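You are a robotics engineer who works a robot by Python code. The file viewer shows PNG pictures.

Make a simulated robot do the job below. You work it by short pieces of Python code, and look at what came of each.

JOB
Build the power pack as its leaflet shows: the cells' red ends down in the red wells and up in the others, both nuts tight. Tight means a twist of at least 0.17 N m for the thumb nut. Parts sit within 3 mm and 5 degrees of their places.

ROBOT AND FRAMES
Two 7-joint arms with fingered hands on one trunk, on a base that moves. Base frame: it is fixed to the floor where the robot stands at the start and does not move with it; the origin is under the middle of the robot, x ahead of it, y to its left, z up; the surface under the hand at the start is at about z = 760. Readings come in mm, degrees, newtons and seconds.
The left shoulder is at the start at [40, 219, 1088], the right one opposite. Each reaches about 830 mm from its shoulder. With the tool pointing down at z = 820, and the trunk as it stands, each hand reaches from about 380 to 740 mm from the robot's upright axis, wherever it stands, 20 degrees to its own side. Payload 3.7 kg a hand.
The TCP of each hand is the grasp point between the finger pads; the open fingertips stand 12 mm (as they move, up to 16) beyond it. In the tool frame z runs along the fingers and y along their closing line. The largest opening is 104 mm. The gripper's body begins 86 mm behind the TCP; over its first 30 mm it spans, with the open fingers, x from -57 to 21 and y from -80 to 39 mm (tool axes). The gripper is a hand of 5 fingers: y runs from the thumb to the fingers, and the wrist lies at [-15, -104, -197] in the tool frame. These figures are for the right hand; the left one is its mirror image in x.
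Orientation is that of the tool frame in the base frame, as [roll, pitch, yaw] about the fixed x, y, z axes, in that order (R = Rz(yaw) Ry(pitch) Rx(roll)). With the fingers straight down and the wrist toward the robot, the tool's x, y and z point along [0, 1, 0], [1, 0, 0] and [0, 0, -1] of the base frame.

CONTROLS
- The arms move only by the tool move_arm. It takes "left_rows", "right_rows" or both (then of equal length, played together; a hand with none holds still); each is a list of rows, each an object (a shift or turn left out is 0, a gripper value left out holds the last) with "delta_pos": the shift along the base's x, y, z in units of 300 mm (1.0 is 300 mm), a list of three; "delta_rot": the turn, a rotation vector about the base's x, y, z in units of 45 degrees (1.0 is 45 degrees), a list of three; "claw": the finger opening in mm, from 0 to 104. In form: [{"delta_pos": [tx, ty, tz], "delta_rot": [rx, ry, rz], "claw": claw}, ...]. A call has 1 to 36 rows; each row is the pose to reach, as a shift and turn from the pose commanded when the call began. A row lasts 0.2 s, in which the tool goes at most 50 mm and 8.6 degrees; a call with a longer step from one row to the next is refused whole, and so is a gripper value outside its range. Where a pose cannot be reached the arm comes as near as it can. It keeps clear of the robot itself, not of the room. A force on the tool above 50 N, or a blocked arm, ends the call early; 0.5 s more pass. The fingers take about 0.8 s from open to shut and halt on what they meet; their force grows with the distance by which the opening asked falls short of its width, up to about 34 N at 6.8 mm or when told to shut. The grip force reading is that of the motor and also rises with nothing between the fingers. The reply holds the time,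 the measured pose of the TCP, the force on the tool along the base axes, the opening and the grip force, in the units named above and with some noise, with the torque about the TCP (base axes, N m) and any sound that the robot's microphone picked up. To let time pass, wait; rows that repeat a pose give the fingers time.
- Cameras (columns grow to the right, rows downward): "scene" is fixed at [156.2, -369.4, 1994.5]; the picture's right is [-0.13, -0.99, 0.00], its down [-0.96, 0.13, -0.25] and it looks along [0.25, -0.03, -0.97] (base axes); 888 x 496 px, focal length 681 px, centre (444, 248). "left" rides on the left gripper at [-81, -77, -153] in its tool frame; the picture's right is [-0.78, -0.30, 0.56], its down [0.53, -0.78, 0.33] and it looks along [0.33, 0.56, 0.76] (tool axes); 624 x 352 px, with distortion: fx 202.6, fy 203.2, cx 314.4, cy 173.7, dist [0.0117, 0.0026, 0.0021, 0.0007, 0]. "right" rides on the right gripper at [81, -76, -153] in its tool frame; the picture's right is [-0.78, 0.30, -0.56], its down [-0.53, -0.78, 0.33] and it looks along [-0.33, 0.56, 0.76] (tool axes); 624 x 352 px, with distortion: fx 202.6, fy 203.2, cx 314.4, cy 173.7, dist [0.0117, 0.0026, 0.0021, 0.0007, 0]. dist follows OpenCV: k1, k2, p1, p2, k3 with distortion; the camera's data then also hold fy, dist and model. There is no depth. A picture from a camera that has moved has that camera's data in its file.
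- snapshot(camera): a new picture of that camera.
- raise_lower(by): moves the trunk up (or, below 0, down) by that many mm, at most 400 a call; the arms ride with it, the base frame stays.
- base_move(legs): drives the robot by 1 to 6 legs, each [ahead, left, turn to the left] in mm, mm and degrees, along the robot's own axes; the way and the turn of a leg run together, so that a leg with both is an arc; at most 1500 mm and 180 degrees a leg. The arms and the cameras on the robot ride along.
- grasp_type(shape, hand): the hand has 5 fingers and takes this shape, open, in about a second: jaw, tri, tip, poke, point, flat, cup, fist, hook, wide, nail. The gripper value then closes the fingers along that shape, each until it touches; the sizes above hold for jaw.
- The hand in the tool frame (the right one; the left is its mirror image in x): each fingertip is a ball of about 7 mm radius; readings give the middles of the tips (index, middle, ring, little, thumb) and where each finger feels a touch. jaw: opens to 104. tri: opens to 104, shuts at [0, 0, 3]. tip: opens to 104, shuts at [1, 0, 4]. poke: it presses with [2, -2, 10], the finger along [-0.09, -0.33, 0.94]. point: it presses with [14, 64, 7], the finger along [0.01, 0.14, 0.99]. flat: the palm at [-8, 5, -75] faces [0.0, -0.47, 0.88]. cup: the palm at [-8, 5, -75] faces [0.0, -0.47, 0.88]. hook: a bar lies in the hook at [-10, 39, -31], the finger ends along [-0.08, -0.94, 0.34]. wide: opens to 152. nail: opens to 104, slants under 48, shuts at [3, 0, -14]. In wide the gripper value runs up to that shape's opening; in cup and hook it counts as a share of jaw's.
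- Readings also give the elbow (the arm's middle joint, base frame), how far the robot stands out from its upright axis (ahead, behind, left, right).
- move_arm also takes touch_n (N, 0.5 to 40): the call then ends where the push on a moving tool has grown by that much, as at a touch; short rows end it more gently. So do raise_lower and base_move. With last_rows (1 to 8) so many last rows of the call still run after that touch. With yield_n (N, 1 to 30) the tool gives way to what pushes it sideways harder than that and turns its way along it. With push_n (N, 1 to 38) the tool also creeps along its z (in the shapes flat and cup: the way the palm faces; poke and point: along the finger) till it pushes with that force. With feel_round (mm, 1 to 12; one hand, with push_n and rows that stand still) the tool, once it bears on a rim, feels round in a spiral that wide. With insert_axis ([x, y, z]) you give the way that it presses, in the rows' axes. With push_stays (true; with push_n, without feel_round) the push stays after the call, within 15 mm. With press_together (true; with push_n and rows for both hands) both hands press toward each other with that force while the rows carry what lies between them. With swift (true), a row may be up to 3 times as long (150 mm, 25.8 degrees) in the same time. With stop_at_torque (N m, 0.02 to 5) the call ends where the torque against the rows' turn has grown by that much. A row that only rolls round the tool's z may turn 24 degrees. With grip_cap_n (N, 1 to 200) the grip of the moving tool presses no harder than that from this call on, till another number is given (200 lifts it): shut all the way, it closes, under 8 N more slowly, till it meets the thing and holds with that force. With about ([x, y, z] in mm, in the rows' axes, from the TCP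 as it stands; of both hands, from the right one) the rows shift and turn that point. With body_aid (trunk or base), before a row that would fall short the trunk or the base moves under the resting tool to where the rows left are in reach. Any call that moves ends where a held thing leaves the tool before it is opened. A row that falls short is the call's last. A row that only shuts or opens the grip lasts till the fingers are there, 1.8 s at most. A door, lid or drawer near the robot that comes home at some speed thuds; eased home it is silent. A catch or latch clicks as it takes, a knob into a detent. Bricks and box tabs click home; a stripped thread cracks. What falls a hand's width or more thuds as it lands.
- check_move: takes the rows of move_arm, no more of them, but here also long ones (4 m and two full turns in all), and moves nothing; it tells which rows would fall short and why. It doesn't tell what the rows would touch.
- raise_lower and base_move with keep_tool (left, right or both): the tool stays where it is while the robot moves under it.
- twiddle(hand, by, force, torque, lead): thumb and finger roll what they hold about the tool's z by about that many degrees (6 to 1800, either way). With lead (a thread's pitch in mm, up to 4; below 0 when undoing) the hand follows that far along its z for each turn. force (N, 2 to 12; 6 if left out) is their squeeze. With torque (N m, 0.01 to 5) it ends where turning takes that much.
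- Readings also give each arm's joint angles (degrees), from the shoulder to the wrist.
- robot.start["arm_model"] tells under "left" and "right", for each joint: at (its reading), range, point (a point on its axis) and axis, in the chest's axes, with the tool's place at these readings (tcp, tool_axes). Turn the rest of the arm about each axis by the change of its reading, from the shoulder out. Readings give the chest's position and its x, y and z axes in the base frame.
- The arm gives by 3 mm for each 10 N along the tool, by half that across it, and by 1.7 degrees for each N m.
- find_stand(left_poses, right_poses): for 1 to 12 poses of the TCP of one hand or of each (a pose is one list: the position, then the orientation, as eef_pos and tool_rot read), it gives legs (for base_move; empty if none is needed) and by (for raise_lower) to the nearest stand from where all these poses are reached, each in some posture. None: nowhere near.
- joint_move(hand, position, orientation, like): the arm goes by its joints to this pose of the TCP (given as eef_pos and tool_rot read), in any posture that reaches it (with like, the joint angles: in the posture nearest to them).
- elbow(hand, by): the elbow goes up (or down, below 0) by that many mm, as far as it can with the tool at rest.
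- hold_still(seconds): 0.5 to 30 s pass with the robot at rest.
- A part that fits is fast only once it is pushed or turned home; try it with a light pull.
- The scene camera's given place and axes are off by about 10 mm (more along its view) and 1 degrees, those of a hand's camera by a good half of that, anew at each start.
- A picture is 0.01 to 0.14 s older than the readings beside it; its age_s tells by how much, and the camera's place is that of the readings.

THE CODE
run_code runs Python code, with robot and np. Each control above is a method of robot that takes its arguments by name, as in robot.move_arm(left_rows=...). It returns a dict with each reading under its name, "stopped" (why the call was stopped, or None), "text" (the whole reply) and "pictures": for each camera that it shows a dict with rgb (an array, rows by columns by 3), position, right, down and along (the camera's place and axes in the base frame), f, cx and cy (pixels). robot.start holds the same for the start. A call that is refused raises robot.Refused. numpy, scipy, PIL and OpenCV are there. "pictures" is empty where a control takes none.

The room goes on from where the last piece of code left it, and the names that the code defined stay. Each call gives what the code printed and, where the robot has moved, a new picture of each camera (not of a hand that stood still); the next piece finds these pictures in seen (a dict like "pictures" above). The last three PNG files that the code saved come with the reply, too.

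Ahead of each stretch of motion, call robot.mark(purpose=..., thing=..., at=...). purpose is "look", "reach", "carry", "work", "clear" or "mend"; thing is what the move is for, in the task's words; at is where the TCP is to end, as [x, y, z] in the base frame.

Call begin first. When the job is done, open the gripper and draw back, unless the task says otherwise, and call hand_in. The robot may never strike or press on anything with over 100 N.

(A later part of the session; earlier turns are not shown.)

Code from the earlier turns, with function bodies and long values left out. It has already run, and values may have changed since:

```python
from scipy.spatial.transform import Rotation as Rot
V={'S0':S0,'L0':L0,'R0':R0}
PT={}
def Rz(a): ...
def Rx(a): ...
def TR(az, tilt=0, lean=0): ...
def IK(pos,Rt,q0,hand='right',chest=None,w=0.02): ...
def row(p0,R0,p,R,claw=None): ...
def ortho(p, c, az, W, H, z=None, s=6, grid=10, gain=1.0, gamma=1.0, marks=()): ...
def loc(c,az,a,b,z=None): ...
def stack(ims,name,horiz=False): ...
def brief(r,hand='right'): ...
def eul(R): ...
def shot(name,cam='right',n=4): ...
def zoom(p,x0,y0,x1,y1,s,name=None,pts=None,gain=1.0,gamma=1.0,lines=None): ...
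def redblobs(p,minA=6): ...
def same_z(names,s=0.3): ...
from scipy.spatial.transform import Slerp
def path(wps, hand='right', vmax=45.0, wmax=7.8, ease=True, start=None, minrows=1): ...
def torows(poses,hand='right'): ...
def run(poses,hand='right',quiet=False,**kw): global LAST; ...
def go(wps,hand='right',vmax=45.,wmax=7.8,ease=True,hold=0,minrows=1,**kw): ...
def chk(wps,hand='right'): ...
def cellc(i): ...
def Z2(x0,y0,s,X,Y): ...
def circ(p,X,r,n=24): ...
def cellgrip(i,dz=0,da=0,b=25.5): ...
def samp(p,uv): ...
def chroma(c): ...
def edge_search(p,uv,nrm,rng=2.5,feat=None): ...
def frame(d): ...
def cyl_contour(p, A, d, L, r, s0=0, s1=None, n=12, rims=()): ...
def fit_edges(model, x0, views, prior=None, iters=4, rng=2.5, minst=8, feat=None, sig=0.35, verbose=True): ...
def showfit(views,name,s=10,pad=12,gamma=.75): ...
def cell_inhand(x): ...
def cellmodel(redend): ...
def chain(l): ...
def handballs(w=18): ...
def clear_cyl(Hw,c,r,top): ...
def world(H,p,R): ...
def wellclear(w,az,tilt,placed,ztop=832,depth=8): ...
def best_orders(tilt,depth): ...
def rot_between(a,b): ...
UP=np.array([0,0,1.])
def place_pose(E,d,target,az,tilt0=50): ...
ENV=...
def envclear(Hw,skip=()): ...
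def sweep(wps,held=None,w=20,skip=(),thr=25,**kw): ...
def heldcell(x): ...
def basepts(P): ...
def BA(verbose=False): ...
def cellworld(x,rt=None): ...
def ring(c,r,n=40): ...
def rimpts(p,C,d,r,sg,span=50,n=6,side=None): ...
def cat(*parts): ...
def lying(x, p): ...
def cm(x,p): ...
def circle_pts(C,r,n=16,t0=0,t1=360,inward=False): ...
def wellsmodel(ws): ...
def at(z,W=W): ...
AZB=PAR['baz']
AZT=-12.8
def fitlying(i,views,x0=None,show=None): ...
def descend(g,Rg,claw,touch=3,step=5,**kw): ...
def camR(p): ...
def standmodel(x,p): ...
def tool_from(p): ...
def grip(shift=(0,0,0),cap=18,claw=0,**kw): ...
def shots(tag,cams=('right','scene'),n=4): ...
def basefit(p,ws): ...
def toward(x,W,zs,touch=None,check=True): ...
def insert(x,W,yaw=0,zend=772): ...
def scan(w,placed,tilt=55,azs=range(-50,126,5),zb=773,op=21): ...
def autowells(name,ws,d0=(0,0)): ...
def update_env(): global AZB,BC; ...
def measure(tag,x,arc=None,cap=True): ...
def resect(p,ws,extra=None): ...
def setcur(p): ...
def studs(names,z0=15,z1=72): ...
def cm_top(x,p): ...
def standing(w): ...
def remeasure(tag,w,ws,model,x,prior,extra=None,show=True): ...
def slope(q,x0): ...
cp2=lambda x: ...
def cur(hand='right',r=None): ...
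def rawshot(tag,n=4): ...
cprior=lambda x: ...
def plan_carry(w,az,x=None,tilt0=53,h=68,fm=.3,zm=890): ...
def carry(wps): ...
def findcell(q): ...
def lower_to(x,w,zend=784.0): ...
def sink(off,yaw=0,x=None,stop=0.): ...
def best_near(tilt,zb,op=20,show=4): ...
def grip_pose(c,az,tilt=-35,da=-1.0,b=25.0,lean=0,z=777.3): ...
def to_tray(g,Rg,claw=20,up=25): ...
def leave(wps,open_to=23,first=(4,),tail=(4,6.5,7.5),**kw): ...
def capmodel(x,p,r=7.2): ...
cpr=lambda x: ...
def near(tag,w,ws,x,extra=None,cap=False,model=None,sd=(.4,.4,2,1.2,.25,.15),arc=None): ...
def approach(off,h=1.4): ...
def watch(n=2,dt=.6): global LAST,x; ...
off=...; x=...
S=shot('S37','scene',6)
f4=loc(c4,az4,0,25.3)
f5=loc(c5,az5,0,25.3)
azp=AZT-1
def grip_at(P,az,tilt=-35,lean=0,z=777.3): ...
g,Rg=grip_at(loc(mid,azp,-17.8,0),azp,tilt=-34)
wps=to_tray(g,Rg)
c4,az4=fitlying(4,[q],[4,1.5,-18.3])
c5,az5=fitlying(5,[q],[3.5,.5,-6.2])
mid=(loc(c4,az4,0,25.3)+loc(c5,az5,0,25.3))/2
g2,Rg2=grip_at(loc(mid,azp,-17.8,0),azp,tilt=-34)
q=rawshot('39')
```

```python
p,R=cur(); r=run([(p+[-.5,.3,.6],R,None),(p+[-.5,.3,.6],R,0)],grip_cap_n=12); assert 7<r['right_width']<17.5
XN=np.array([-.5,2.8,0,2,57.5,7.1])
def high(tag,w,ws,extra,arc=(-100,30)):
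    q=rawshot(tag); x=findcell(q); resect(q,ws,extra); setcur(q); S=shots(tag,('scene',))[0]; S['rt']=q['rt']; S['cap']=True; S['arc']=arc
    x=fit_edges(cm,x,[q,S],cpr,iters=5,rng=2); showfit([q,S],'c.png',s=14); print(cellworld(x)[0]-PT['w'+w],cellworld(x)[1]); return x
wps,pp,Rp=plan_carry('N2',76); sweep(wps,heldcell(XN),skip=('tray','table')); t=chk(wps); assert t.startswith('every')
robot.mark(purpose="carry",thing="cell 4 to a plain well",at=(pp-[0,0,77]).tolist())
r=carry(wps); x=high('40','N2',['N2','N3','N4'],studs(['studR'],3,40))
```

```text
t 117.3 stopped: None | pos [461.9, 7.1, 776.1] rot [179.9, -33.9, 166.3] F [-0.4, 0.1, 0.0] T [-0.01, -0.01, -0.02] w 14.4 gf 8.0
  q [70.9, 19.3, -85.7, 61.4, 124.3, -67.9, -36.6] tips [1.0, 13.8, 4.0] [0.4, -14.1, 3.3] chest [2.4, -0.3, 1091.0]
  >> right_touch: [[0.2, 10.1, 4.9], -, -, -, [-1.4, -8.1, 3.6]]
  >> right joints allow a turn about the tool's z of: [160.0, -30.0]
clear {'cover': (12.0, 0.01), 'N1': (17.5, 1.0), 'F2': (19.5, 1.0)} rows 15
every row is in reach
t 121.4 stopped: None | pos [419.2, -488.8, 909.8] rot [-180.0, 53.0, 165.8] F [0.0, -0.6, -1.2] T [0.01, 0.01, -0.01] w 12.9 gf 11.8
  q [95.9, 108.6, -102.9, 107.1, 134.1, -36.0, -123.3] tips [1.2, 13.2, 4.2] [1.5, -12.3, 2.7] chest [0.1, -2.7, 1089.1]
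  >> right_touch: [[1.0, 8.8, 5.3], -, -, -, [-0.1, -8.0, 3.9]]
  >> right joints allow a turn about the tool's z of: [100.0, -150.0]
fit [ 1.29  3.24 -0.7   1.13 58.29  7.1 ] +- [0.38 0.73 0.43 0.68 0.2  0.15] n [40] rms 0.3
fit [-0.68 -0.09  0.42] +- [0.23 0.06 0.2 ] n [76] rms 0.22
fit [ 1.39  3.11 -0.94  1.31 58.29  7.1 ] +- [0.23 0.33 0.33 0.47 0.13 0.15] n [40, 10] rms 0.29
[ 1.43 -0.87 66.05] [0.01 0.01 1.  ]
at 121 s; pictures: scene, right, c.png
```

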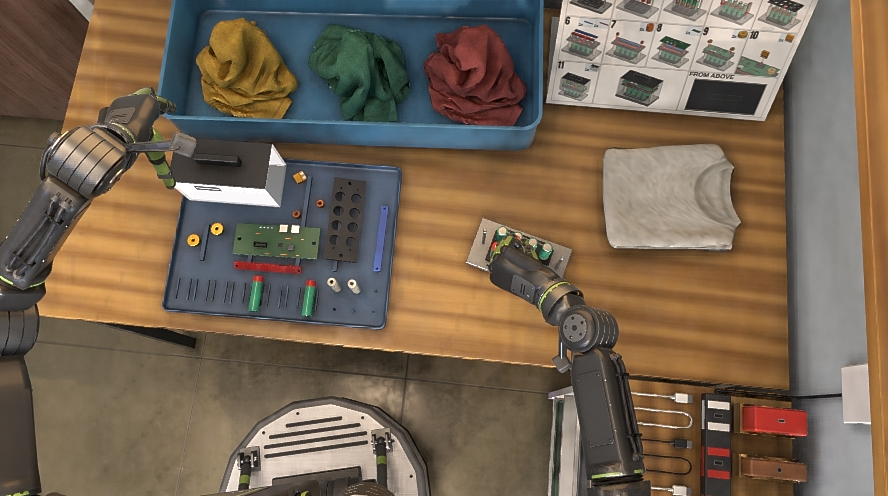

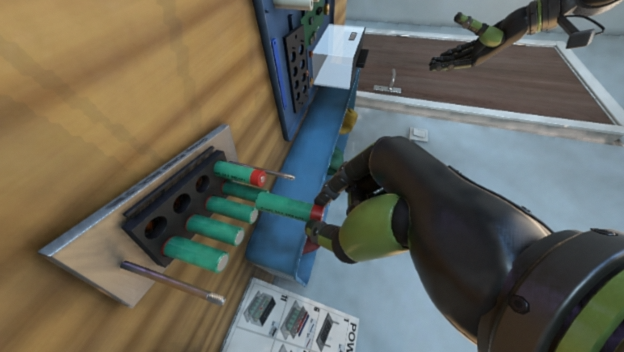

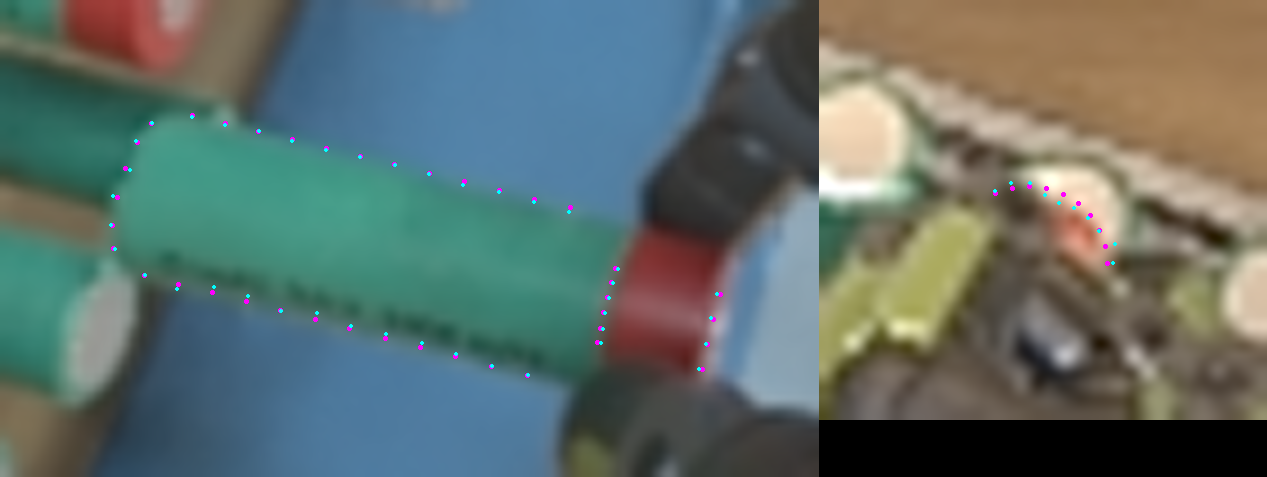

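```python
S=V['S40']; S['arc']=(-70,-15); q=V['R40']
x=fit_edges(cm,x,[q,S],cpr,iters=5,rng=1.5); showfit([q,S],'c.png',s=14)
def lower_to(x,w,az=None,zend=784.2,dry=False):
    E,d=cell_inhand(x); p,R=cur(); Rn=rot_between(R@d,UP)@R; B=p+R@E; W=PT['w'+w]
    if az is not None: Rn=Rz(az-np.degrees(np.arctan2(Rn[1,1],Rn[0,1])))@Rn
    sl=Slerp([0,1],Rot.from_matrix([R,Rn])); k=max(2,int(np.ceil(np.degrees(Rot.from_matrix(Rn@R.T).magnitude())/7.5)))
    H=B[2]-zend; hs=list(np.linspace(H-4,H*.55,max(k,3)))+[H*.3,9,4,1.5,.3,0]; ps=[]
    for i,h in enumerate(hs):
        Ri=sl(min(1,(i+1)/k)).as_matrix(); ps.append((np.r_[B[:2]+(W-B)[:2]*min(1,(i+1)/2),zend+h]-Ri@E,Ri,None))
    print({n:round(float(v),1) for n,v in envclear(world(handballs(20),np.r_[W[:2],773]-Rn@E,Rn),('table','tray')).items() if v<12})
    t=robot.check_move(right_rows=torows(ps+[(ps[-1][0]-[0,0,12],Rn,None)]))['text'].split('\n')[0]; print(t)
    if dry: return
    assert t.startswith('every'); return run(ps)
r=lower_to(x,'N2',103)
x,q,off=near('41','N2',['N3','N4'],x,studs(['studR'],3,40),sd=(.4,.3,2,1.,.25,.15))
```

```text
fit [ 1.    2.12 -0.73  1.99 58.07  7.1 ] +- [0.28 0.32 0.37 0.44 0.14 0.15] n [40, 10] rms 0.26
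{'F3': 4.2, 'F2': 7.4, 'N1': 5.4}
every row is in reach
t 123.5 stopped: None | pos [418.1, -488.9, 845.1] rot [178.2, 53.1, -168.5] F [0.4, 0.0, -0.8] T [-0.01, 0.03, -0.01] w 12.9 gf 12.1
  q [98.9, 94.3, -119.7, 80.2, 160.9, -64.2, -165.7] tips [1.2, 13.2, 4.2] [1.5, -12.3, 2.7] chest [0.5, -2.8, 1089.1]
  >> right_touch: [[1.2, 9.0, 5.6], -, -, -, [0.8, -8.4, 4.3]]
  >> right joints allow a turn about the tool's z of: [0.0, -40.0]
fit [ 0.03  0.24 -0.19] +- [0.29 0.1  0.17] n [55] rms 0.27
fit [ 1.1   2.1  -0.88  1.02 58.14  7.1 ] +- [0.21 0.27 0.34 0.44 0.11 0.15] n [39] rms 0.23
   TCP [ 420.23 -489.8   844.71] offset [-0.66  2.03  1.72] [0.02 0.   1.  ]
at 124 s; pictures: scene, right, c.png, a.png, b.png
```

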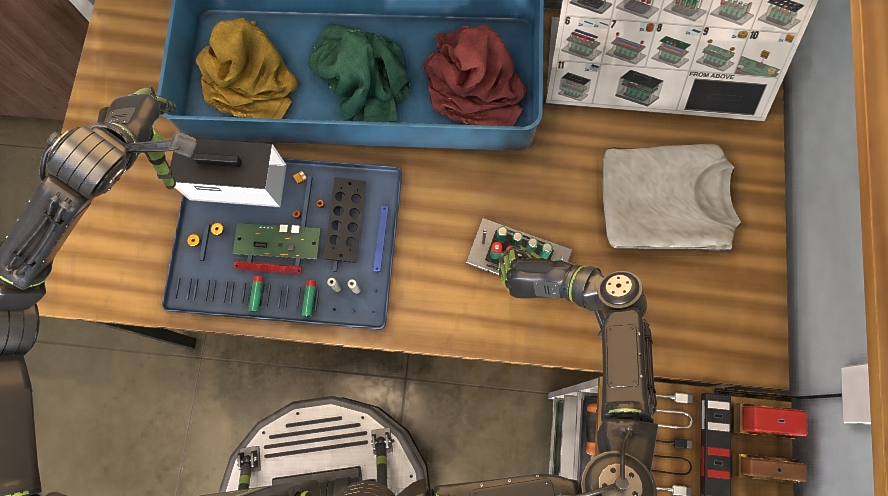

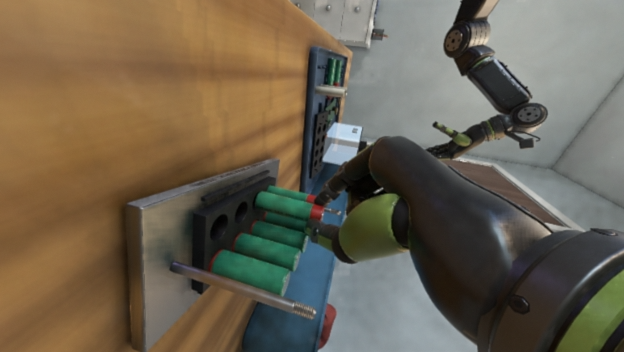

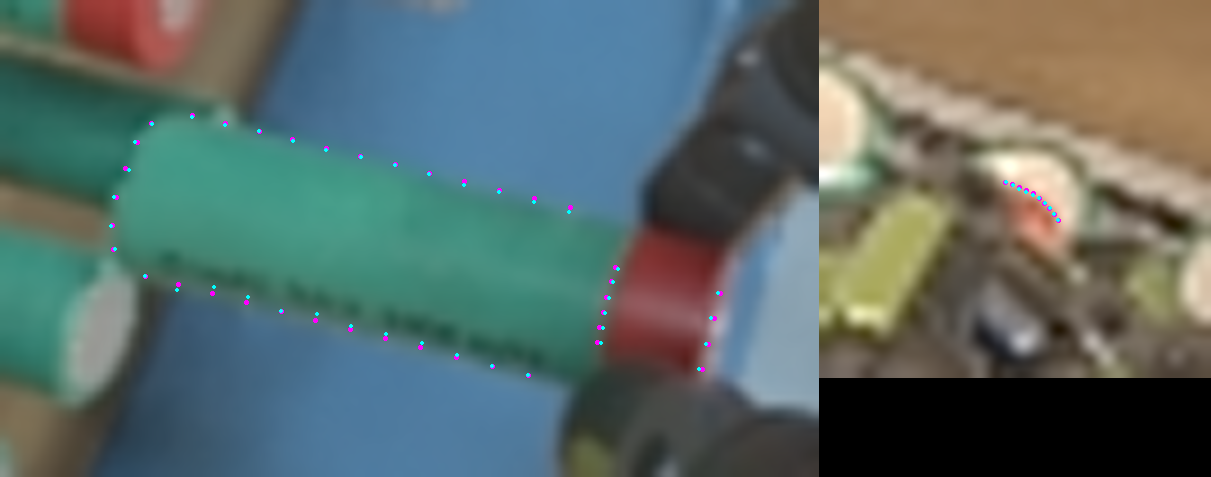

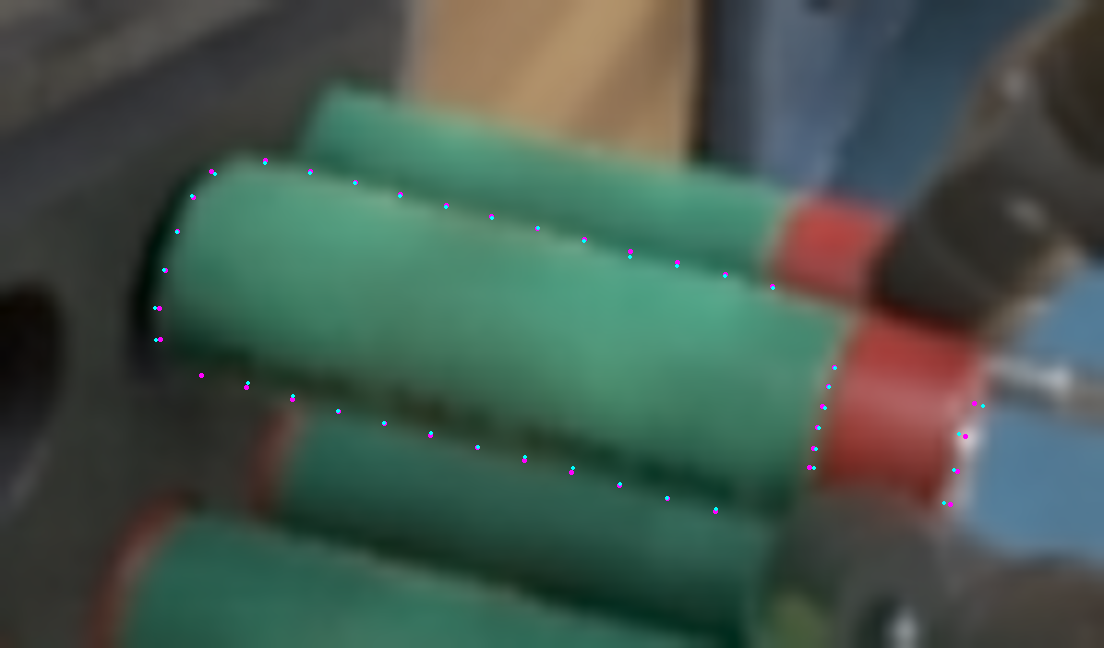

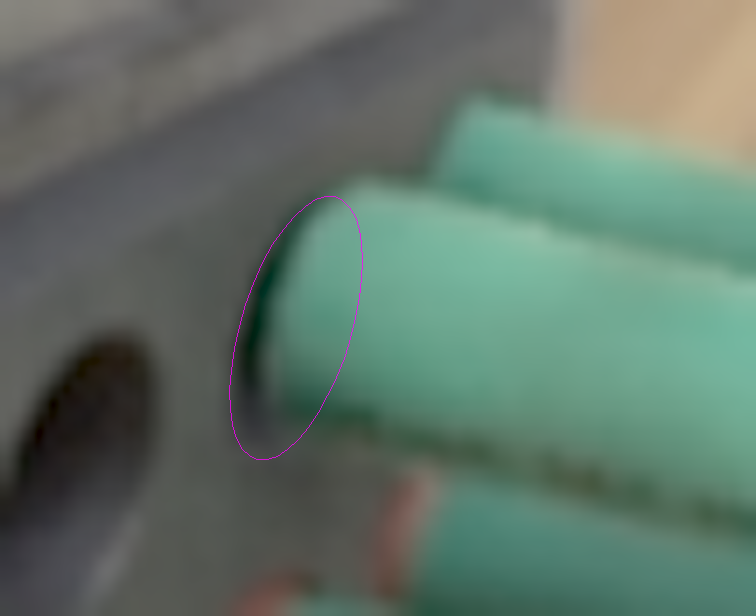

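```python
robot.mark(purpose="carry",thing="cell 4 into the plain well",at=(cur()[0]-off-[0,0,9.5]).tolist())
approach(off,1.3); x,q,off=near('42','N2',['N3','N4'],x,studs(['studR'],3,40),sd=(.3,.2,2,.6,.2,.15))
if np.linalg.norm(off[:2])<1.5: r=sink(off,x=x)
```

```text
t 124.2 stopped: None | pos [419.9, -491.6, 846.4] rot [178.3, 53.0, -168.5] F [0.0, -0.6, -0.2] T [0.0, -0.01, 0.05] w 12.9 gf 11.9
  q [98.9, 94.0, -119.7, 79.5, 161.1, -64.7, -165.8] tips [1.2, 13.2, 4.2] [1.5, -12.3, 2.7] chest [0.6, -2.8, 1089.1]
  >> right_touch: [[1.2, 8.6, 5.7], -, -, -, [0.9, -7.9, 4.2]]
  >> right joints allow a turn about the tool's z of: [0.0, -50.0]
fit [-0.99  0.67  0.94] +- [0.3  0.11 0.18] n [53] rms 0.28
fit [ 1.14  2.12 -0.94  0.95 58.14  7.1 ] +- [0.18 0.19 0.32 0.36 0.1  0.15] n [38] rms 0.21
   TCP [ 420.87 -492.35  845.4 ] offset [-0.09 -0.55  2.41] [0.02 0.   1.  ]
t 127.2 stopped: stopped in row 11 (right hand): the force on the tool changed by as much as was asked; the commanded pose now lies on the row's line, as far along as the tool got | pos [419.9, -491.9, 835.7] rot [178.3, 53.0, -168.5] F [-0.3, 0.2, 1.2] T [0.02, 0.01, -0.01] w 13.0 gf 11.8
  q [97.5, 93.0, -121.1, 78.7, 163.4, -63.8, -168.6] tips [1.2, 13.2, 4.2] [1.5, -12.3, 2.7] chest [0.5, -2.8, 1089.1]
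  >> right_touch: [[1.2, 8.8, 4.9], -, -, -, [0.1, -7.1, 4.0]]
  >> right joints allow a turn about the tool's z of: [0.0, -40.0]
  >> stopped in row 11 (right hand): the force on the tool changed by as much as was asked; the commanded pose now lies on the row's line, as far along as the tool got
end over the rim: -8.217832430793237
at 127 s; pictures: scene, right, a.png, b.png
```

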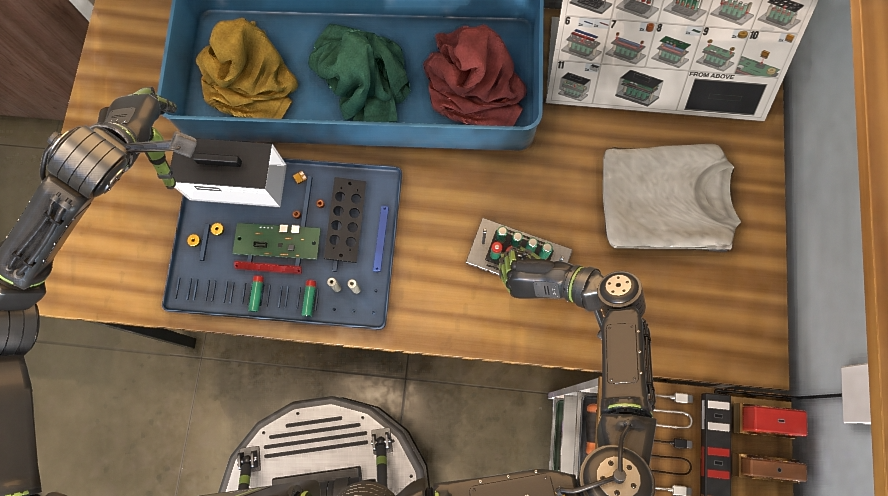

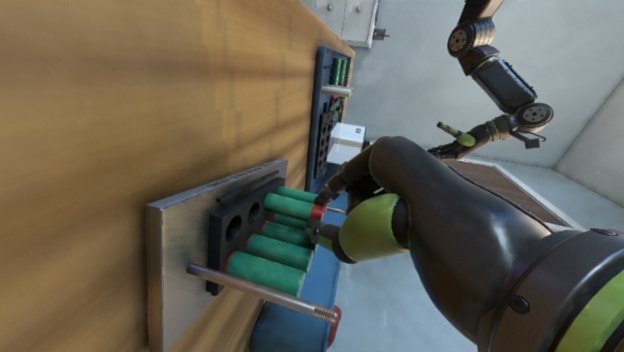

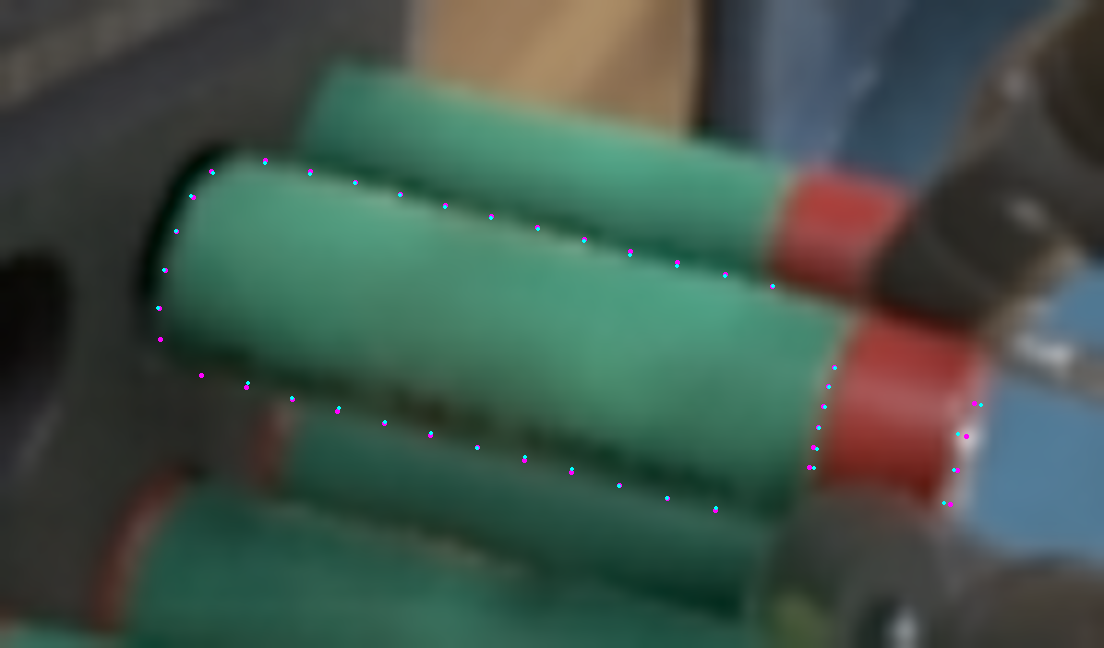

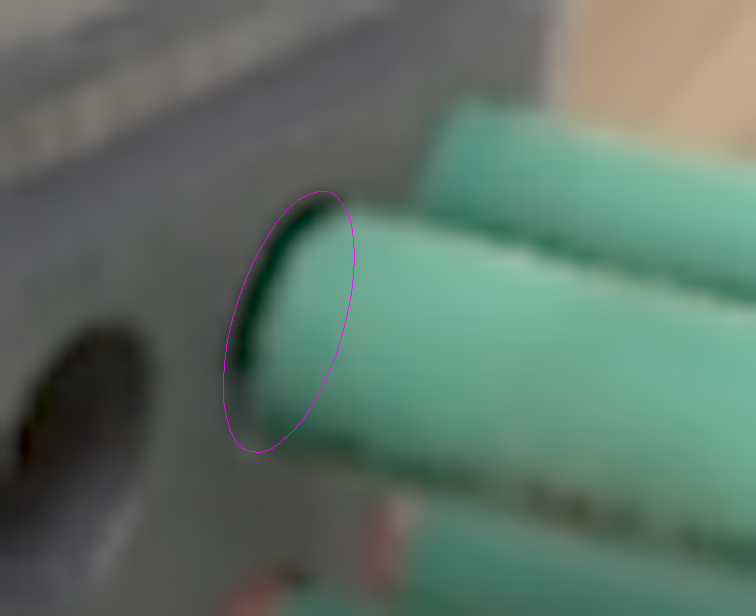

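```python
ENV['N2']=('c',PT['wN2'],9,838)
c5,az5=fitlying(5,[V['R39']],[6,1.5,-12])
g,Rg=grip_pose(c5,az5,tilt=-33,da=0); wps=to_tray(g,Rg); sweep(wps,w=21,skip=('tray','table')); t=chk(wps+[(g,Rg)]); assert t.startswith('every')
wps=[(w[0],w[1],21.5 if i<1 else 22) for i,w in enumerate(wps)]
robot.mark(purpose="reach",thing="cell 5",at=g.tolist())
r=leave(wps,open_to=21.5)
q=rawshot('43'); c5,az5=fitlying(5,[q],[6,1.5,-12]); g2,Rg2=grip_pose(c5,az5,tilt=-33,da=-.5,z=777.8); print(g2-g,cur()[0]-g2); assert np.linalg.norm(g2-g)<4
r=descend(g2,Rg2,None); print(cur()[0]-g2)
```

```text
fit [  6.75   2.15 -12.9 ] +- [0.06 0.08 0.18] n [46] rms 0.22
clear {'studR': (20.6, 0.01), 'F4': (19.7, 0.01), 'F3': (5.0, 0.01), 'F2': (7.6, 0.01), 'N1': (5.4, 0.01), 'N2': (1.2, 0.01), 'cover': (21.9, 1.0)} rows 15
every row is in reach
t 132.0 stopped: None | pos [455.5, -29.9, 794.7] rot [-179.7, -33.1, 166.8] F [0.0, 0.0, 0.0] T [-0.02, -0.02, -0.01] w 21.3 gf 0.0
  q [82.5, 25.3, -103.4, 68.3, 140.9, -62.5, -42.8] tips [-0.7, 19.1, 4.5] [1.2, -18.3, 2.8] chest [3.1, 0.2, 1087.8]
  >> right joints allow a turn about the tool's z of: [170.0, -40.0]
fit [  6.5    1.49 -13.19] +- [0.08 0.1  0.28] n [42] rms 0.24
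[-0.51  0.74  0.5 ] [ 2.15 -0.69 16.47]
t 133.4 stopped: None | pos [452.4, -29.4, 778.7] rot [-179.9, -33.1, 166.9] F [0.6, -0.8, -1.1] T [0.02, -0.02, -0.02] w 21.3 gf 0.0
  q [80.5, 25.1, -103.3, 67.9, 140.1, -61.6, -43.8] tips [-0.7, 19.1, 4.5] [1.2, -18.3, 2.8] chest [3.0, 0.1, 1087.8]
  >> right joints allow a turn about the tool's z of: [180.0, -40.0]
[-1.73  0.45  0.5 ]
at 133 s; pictures: scene, right
```

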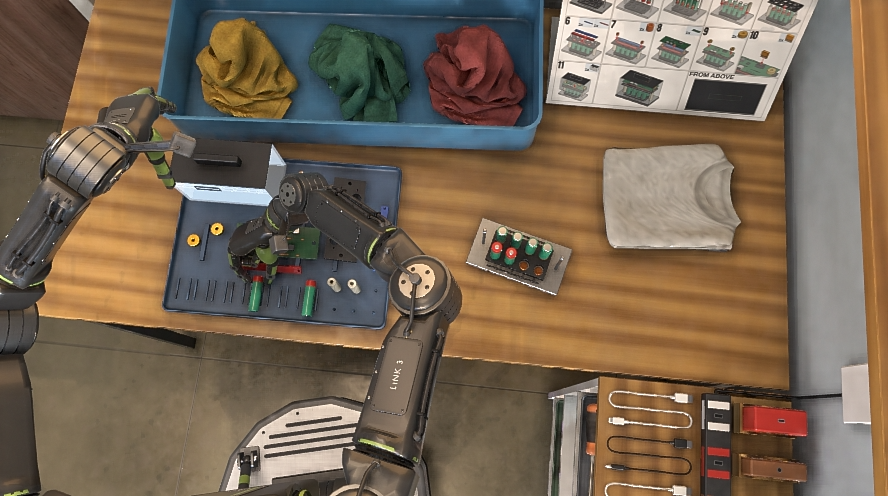

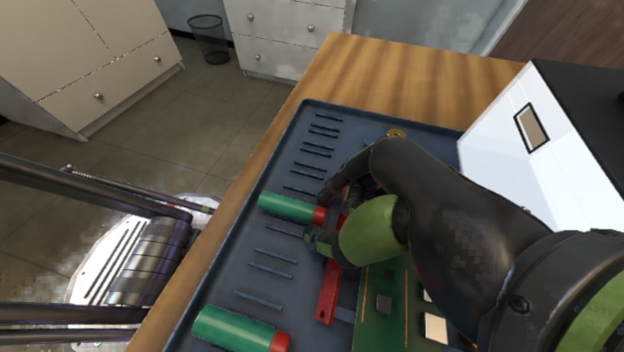

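```python
p,R=cur(); r=run([(p+[1.2,-.3,-1.0],R,None),(p+[1.2,-.3,-1.0],R,0)],grip_cap_n=12); assert 7<r['right_width']<17.5
XN=np.array([0,2.4,0,0,57.5,7.1])
for az in (103,98):
    wps,pp,Rp=plan_carry('N3',az,tilt0=55); sweep(wps,heldcell(XN),skip=('tray','table')); t=chk(wps+[(pp-[0,0,78],Rp)])
scan('N3',['F1','F2','F3','F4','N1','N2'],55,range(85,115,3),op=19); scan('N4',['F1','F2','F3','F4','N1','N2','N3'],55,list(range(0,30,5))+list(range(80,110,3)),op=19)
```

```text
t 134.7 stopped: None | pos [453.2, -29.7, 776.3] rot [-179.9, -33.1, 166.9] F [1.2, 0.3, 0.5] T [-0.01, 0.01, 0.01] w 13.1 gf 12.6
  q [80.4, 24.8, -103.2, 67.4, 140.0, -61.7, -44.0] tips [1.5, 12.9, 3.2] [-0.2, -14.2, 2.3] chest [3.0, 0.2, 1087.8]
  >> right_touch: [[0.4, 9.1, 4.1], -, -, -, [0.3, -9.6, 3.6]]
  >> right joints allow a turn about the tool's z of: [170.0, -40.0]
clear {'cover': (18.7, 0.01), 'N2': (17.5, 1.0), 'F3': (19.5, 1.0)} rows 15
every row is in reach
clear {'cover': (18.7, 0.01), 'N2': (17.5, 1.0), 'F3': (19.5, 1.0)} rows 15
every row is in reach
N3 55 85:18/-1 88:17/0 91:15/0 94:13/1 97:10/2 100:8/3 103:6/3 106:3/3 109:1/2 112:-2/1
N4 55 0:25/-4 5:24/-3 10:22/-1 15:21/-3 20:19/-5 25:18/-7 80:3/-2 83:2/-1 86:1/-1 89:1/0 92:0/1 95:-1/1 98:-2/2 101:-3/3 104:-4/4 107:-6/4
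at 135 s; pictures: scene, right
```

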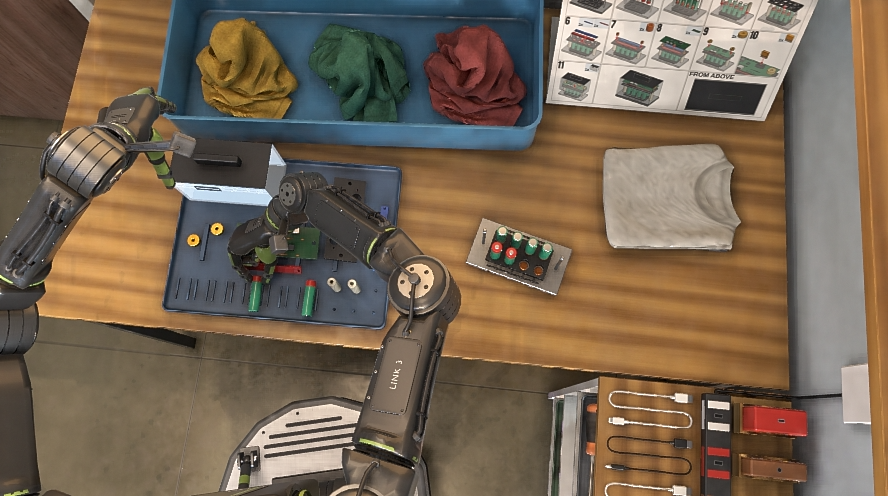

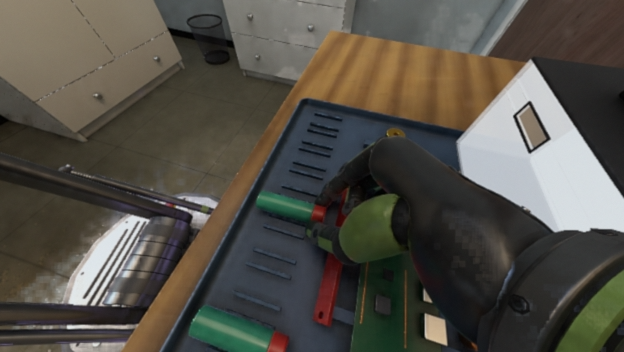

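```python
def seg(A,B,inner,n=8,f0=.08,f1=.92):
    A,B=np.array(A,float),np.array(B,float); t=np.linspace(f0,f1,n)[:,None]; X=A+t*(B-A); d=(B-A)/np.linalg.norm(B-A)
    return X,X+np.array(inner,float),np.tile(d,(n,1))
def right_end(d,q):
    ea=loc([0,0,0],AZB,1,0)
    return [cyl_contour(q,PT['studRb']+d,UP,90,2.9,2,18,5),seg(PT['hNR']+d,PT['hFR']+d,-5*ea,6,.05,.45),seg(PT['hNRb']+d,PT['hFRb']+d,5*UP,6,.05,.45),seg(PT['hNRb']+d,PT['hNR']+d,-5*ea+loc([0,0,0],AZB,0,5),3,.25,.75)]
for n,ws in (('R41',['N3','N4']),('R42',['N3','N4']),('R25',['N1','N2','N3','N4'])):
    resect(V[n],ws,studs(['studR'],3,20)); resect(V[n],['N4'],right_end); resect(V[n],[],right_end)
wps,pp,Rp=plan_carry('N3',101,tilt0=55)
robot.mark(purpose="carry",thing="cell 5 to a plain well",at=(pp-[0,0,77]).tolist())
r=carry(wps); q=rawshot('44'); cprior=lambda x:(x-XN)/[1.2,.5,4,6,3,.15]; x=findcell(q); resect(q,['N3','N4'],right_end); setcur(q); showfit([q],'b.png')
x=fit_edges(cm,x,[q],cprior,iters=3,rng=1.5); showfit([q],'a.png',s=12); print(cellworld(x)[0]-PT['wN3'],cellworld(x)[1])
```

```text
fit [-0.06  0.19 -0.14] +- [0.29 0.11 0.18] n [55] rms 0.3
fit [-0.01  0.17 -0.48] +- [0.38 0.14 0.25] n [44] rms 0.32
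fit [ 0.35  0.29 -0.88] +- [0.44 0.15 0.29] n [25] rms 0.27
fit [-1.12  0.58  1.03] +- [0.31 0.12 0.19] n [52] rms 0.32
fit [-0.56  0.77  0.43] +- [0.38 0.15 0.26] n [44] rms 0.33
fit [-0.03  0.91 -0.07] +- [0.43 0.16 0.29] n [25] rms 0.28
fit [-0.37  0.22  0.82] +- [0.13 0.11 0.11] n [95] rms 0.25
fit [-0.73 -0.03  0.98] +- [0.18 0.15 0.21] n [45] rms 0.31
fit [-0.61  0.13  0.68] +- [0.23 0.17 0.26] n [25] rms 0.27
t 138.4 stopped: None | pos [405.6, -515.3, 911.6] rot [180.0, 55.1, -168.6] F [0.6, 0.2, -0.1] T [0.01, 0.0, 0.02] w 13.0 gf 12.0
  q [97.7, 99.8, -105.2, 81.2, 153.8, -70.8, -156.4] tips [1.5, 12.9, 3.2] [-0.2, -14.2, 2.3] chest [1.5, -2.5, 1088.4]
  >> right_touch: [[-0.1, 9.1, 4.8], -, -, -, [-1.0, -9.0, 5.2]]
  >> right joints allow a turn about the tool's z of: [150.0, -50.0]
fit [ 0.46  2.63 -0.94 -0.63 56.52  7.1 ] +- [0.28 0.48 0.38 0.61 0.16 0.15] n [40] rms 0.22
fit [-1.97  1.22  0.32] +- [0.33 0.18 0.32] n [65] rms 0.25
fit [ 0.46  2.63 -0.94 -0.62 56.52  7.1 ] +- [0.28 0.48 0.38 0.6  0.16 0.15] n [40] rms 0.22
[ 1.79 -1.08 68.95] [0.   0.02 1.  ]
at 138 s; pictures: scene, right, b.png, a.png
```

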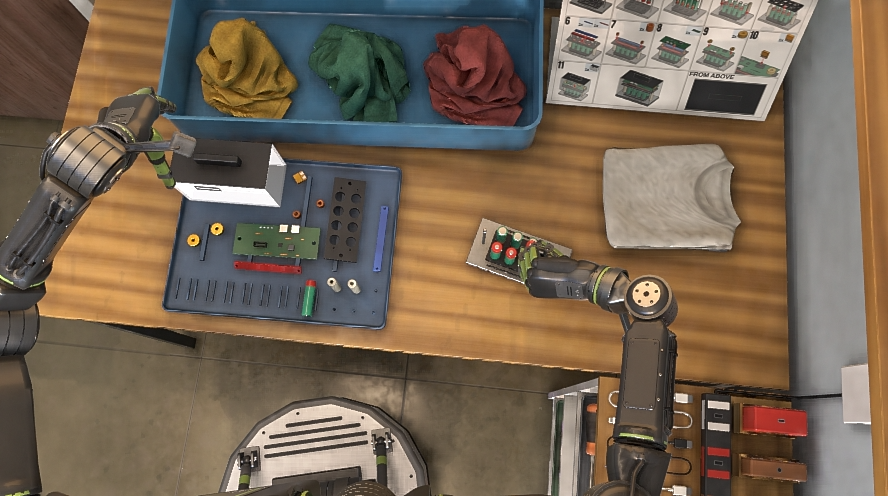

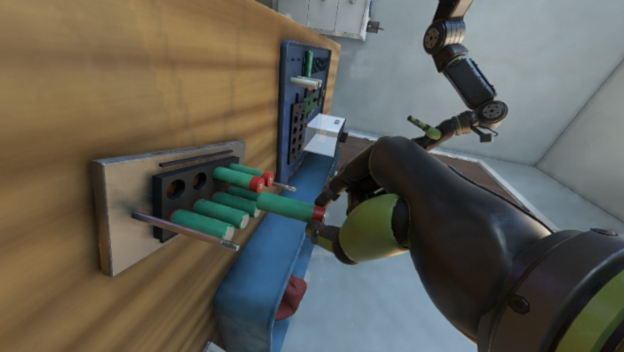

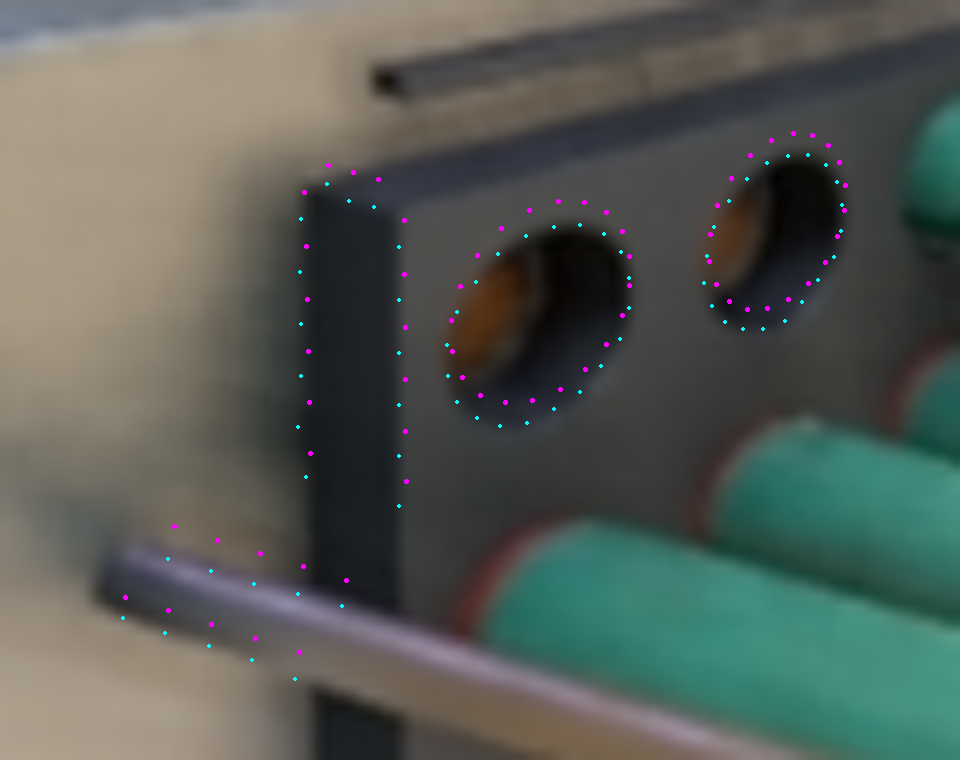

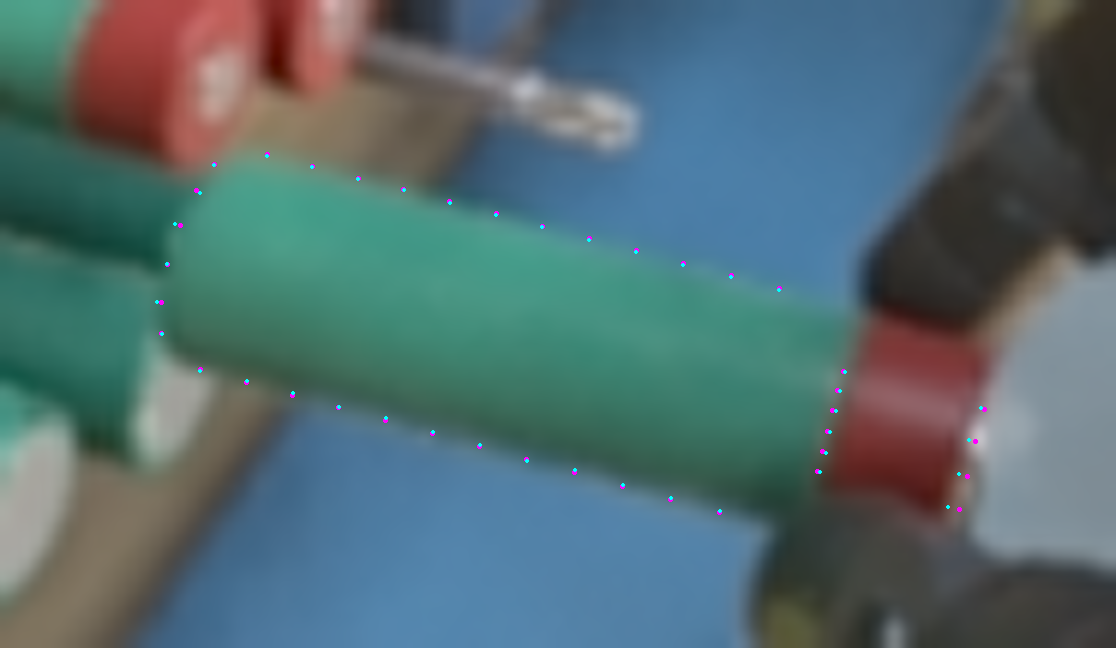

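```python
import inspect
robot.mark(purpose='carry',thing='cell 5 (red end up) into near well 3',at=[float(v) for v in np.r_[cur()[0][:2],830]])
lower_to(x,'N3')
x,q,off=near('n3a','N3',['N4'],x,right_end,sd=(.4,.3,2,1,.25,.15))
```

```text
{'studR': 7.5, 'F4': 5.4, 'F3': 8.4, 'N2': 5.3}
every row is in reach
t 140.5 stopped: None | pos [404.5, -515.6, 842.9] rot [178.5, 55.3, -169.9] F [1.3, 0.1, -0.1] T [0.0, -0.03, -0.01] w 13.0 gf 11.9
  q [93.4, 96.0, -116.3, 77.1, 164.7, -66.5, -171.1] tips [1.5, 12.9, 3.2] [-0.2, -14.2, 2.3] chest [1.4, -2.7, 1088.4]
  >> right_touch: [[0.1, 8.9, 4.7], -, -, -, [-1.3, -9.7, 4.8]]
  >> right joints allow a turn about the tool's z of: [0.0, -40.0]
fit [-0.41 -0.55 -0.25] +- [0.47 0.22 0.25] n [45] rms 0.3
fit [ 0.57  2.68 -1.1  -0.61 56.44  7.1 ] +- [0.2  0.27 0.33 0.47 0.11 0.15] n [40] rms 0.23
   TCP [ 405.74 -515.26  842.47] offset [-0.27  0.45  1.36] [0. 0. 1.]
at 141 s; pictures: scene, right, a.png, b.png
```

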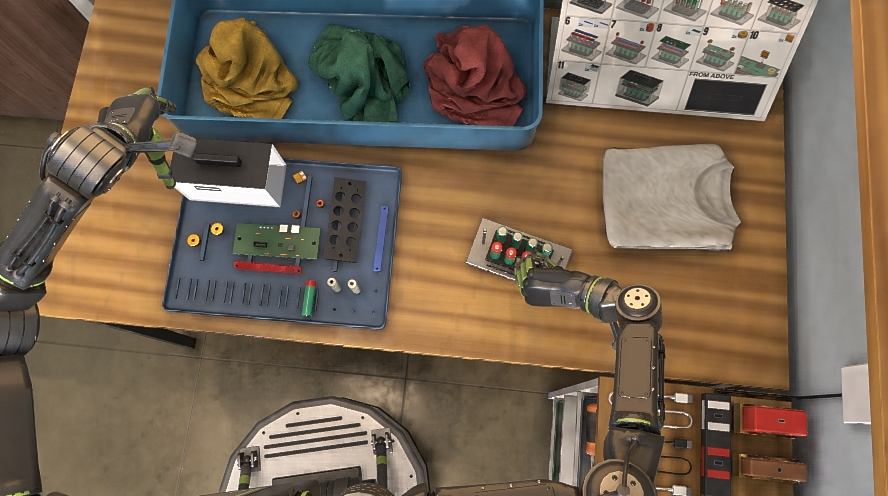

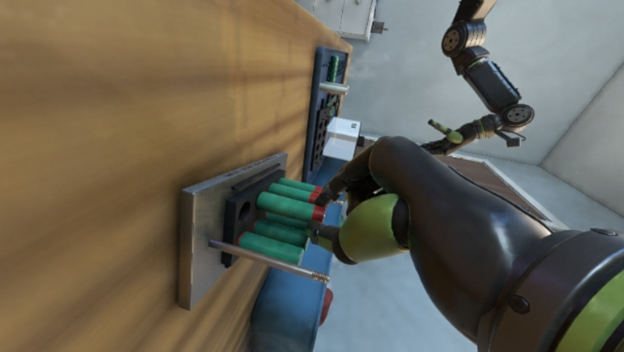

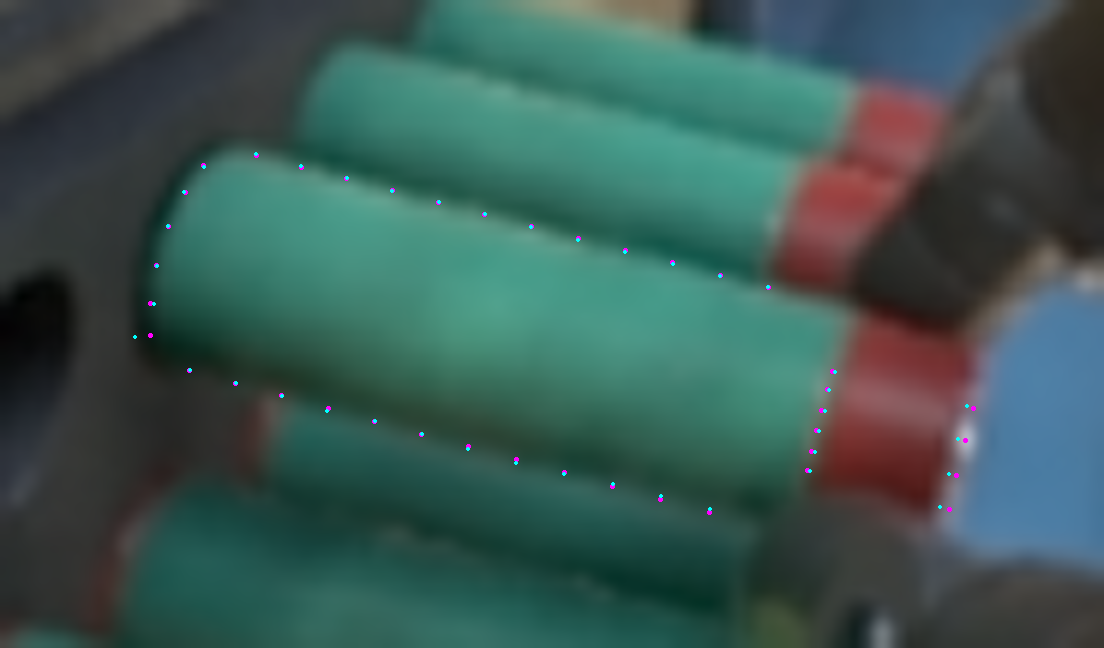

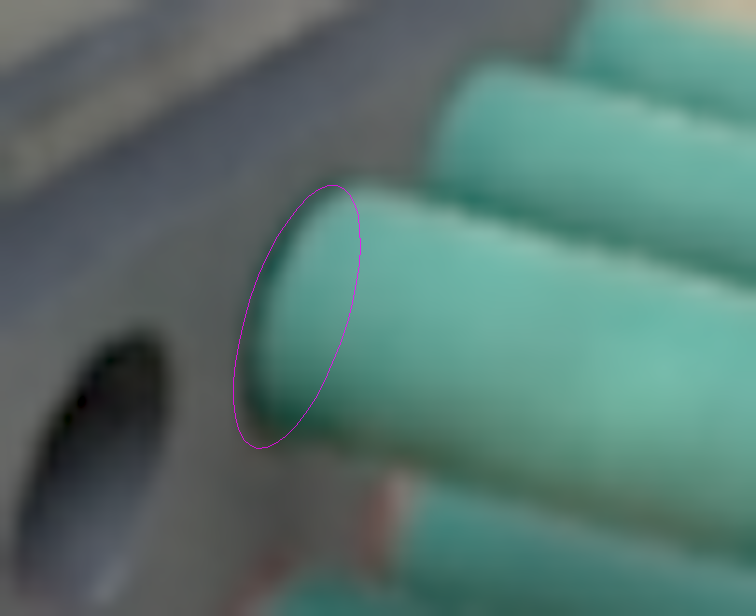

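```python
r=sink(off,x=x)
```

```text
t 143.4 stopped: stopped in row 11 (right hand): the force on the tool changed by as much as was asked; the commanded pose now lies on the row's line, as far along as the tool got | pos [403.7, -515.0, 834.7] rot [178.5, 55.3, -169.9] F [-0.2, -0.6, -0.4] T [0.0, 0.02, 0.01] w 11.9 gf 11.5
  q [103.7, 96.0, -127.1, 76.4, 164.3, -66.4, -172.0] tips [2.7, 14.2, 3.6] [1.2, -13.3, 3.3] chest [1.4, -2.6, 1088.4]
  >> right_touch: [[1.4, 8.8, 5.6], -, -, -, [-0.2, -7.6, 5.0]]
  >> right joints allow a turn about the tool's z of: [10.0, -40.0]
  >> stopped in row 11 (right hand): the force on the tool changed by as much as was asked; the commanded pose now lies on the row's line, as far along as the tool got
end over the rim: -7.64571533202934
at 143 s; pictures: scene, right
```

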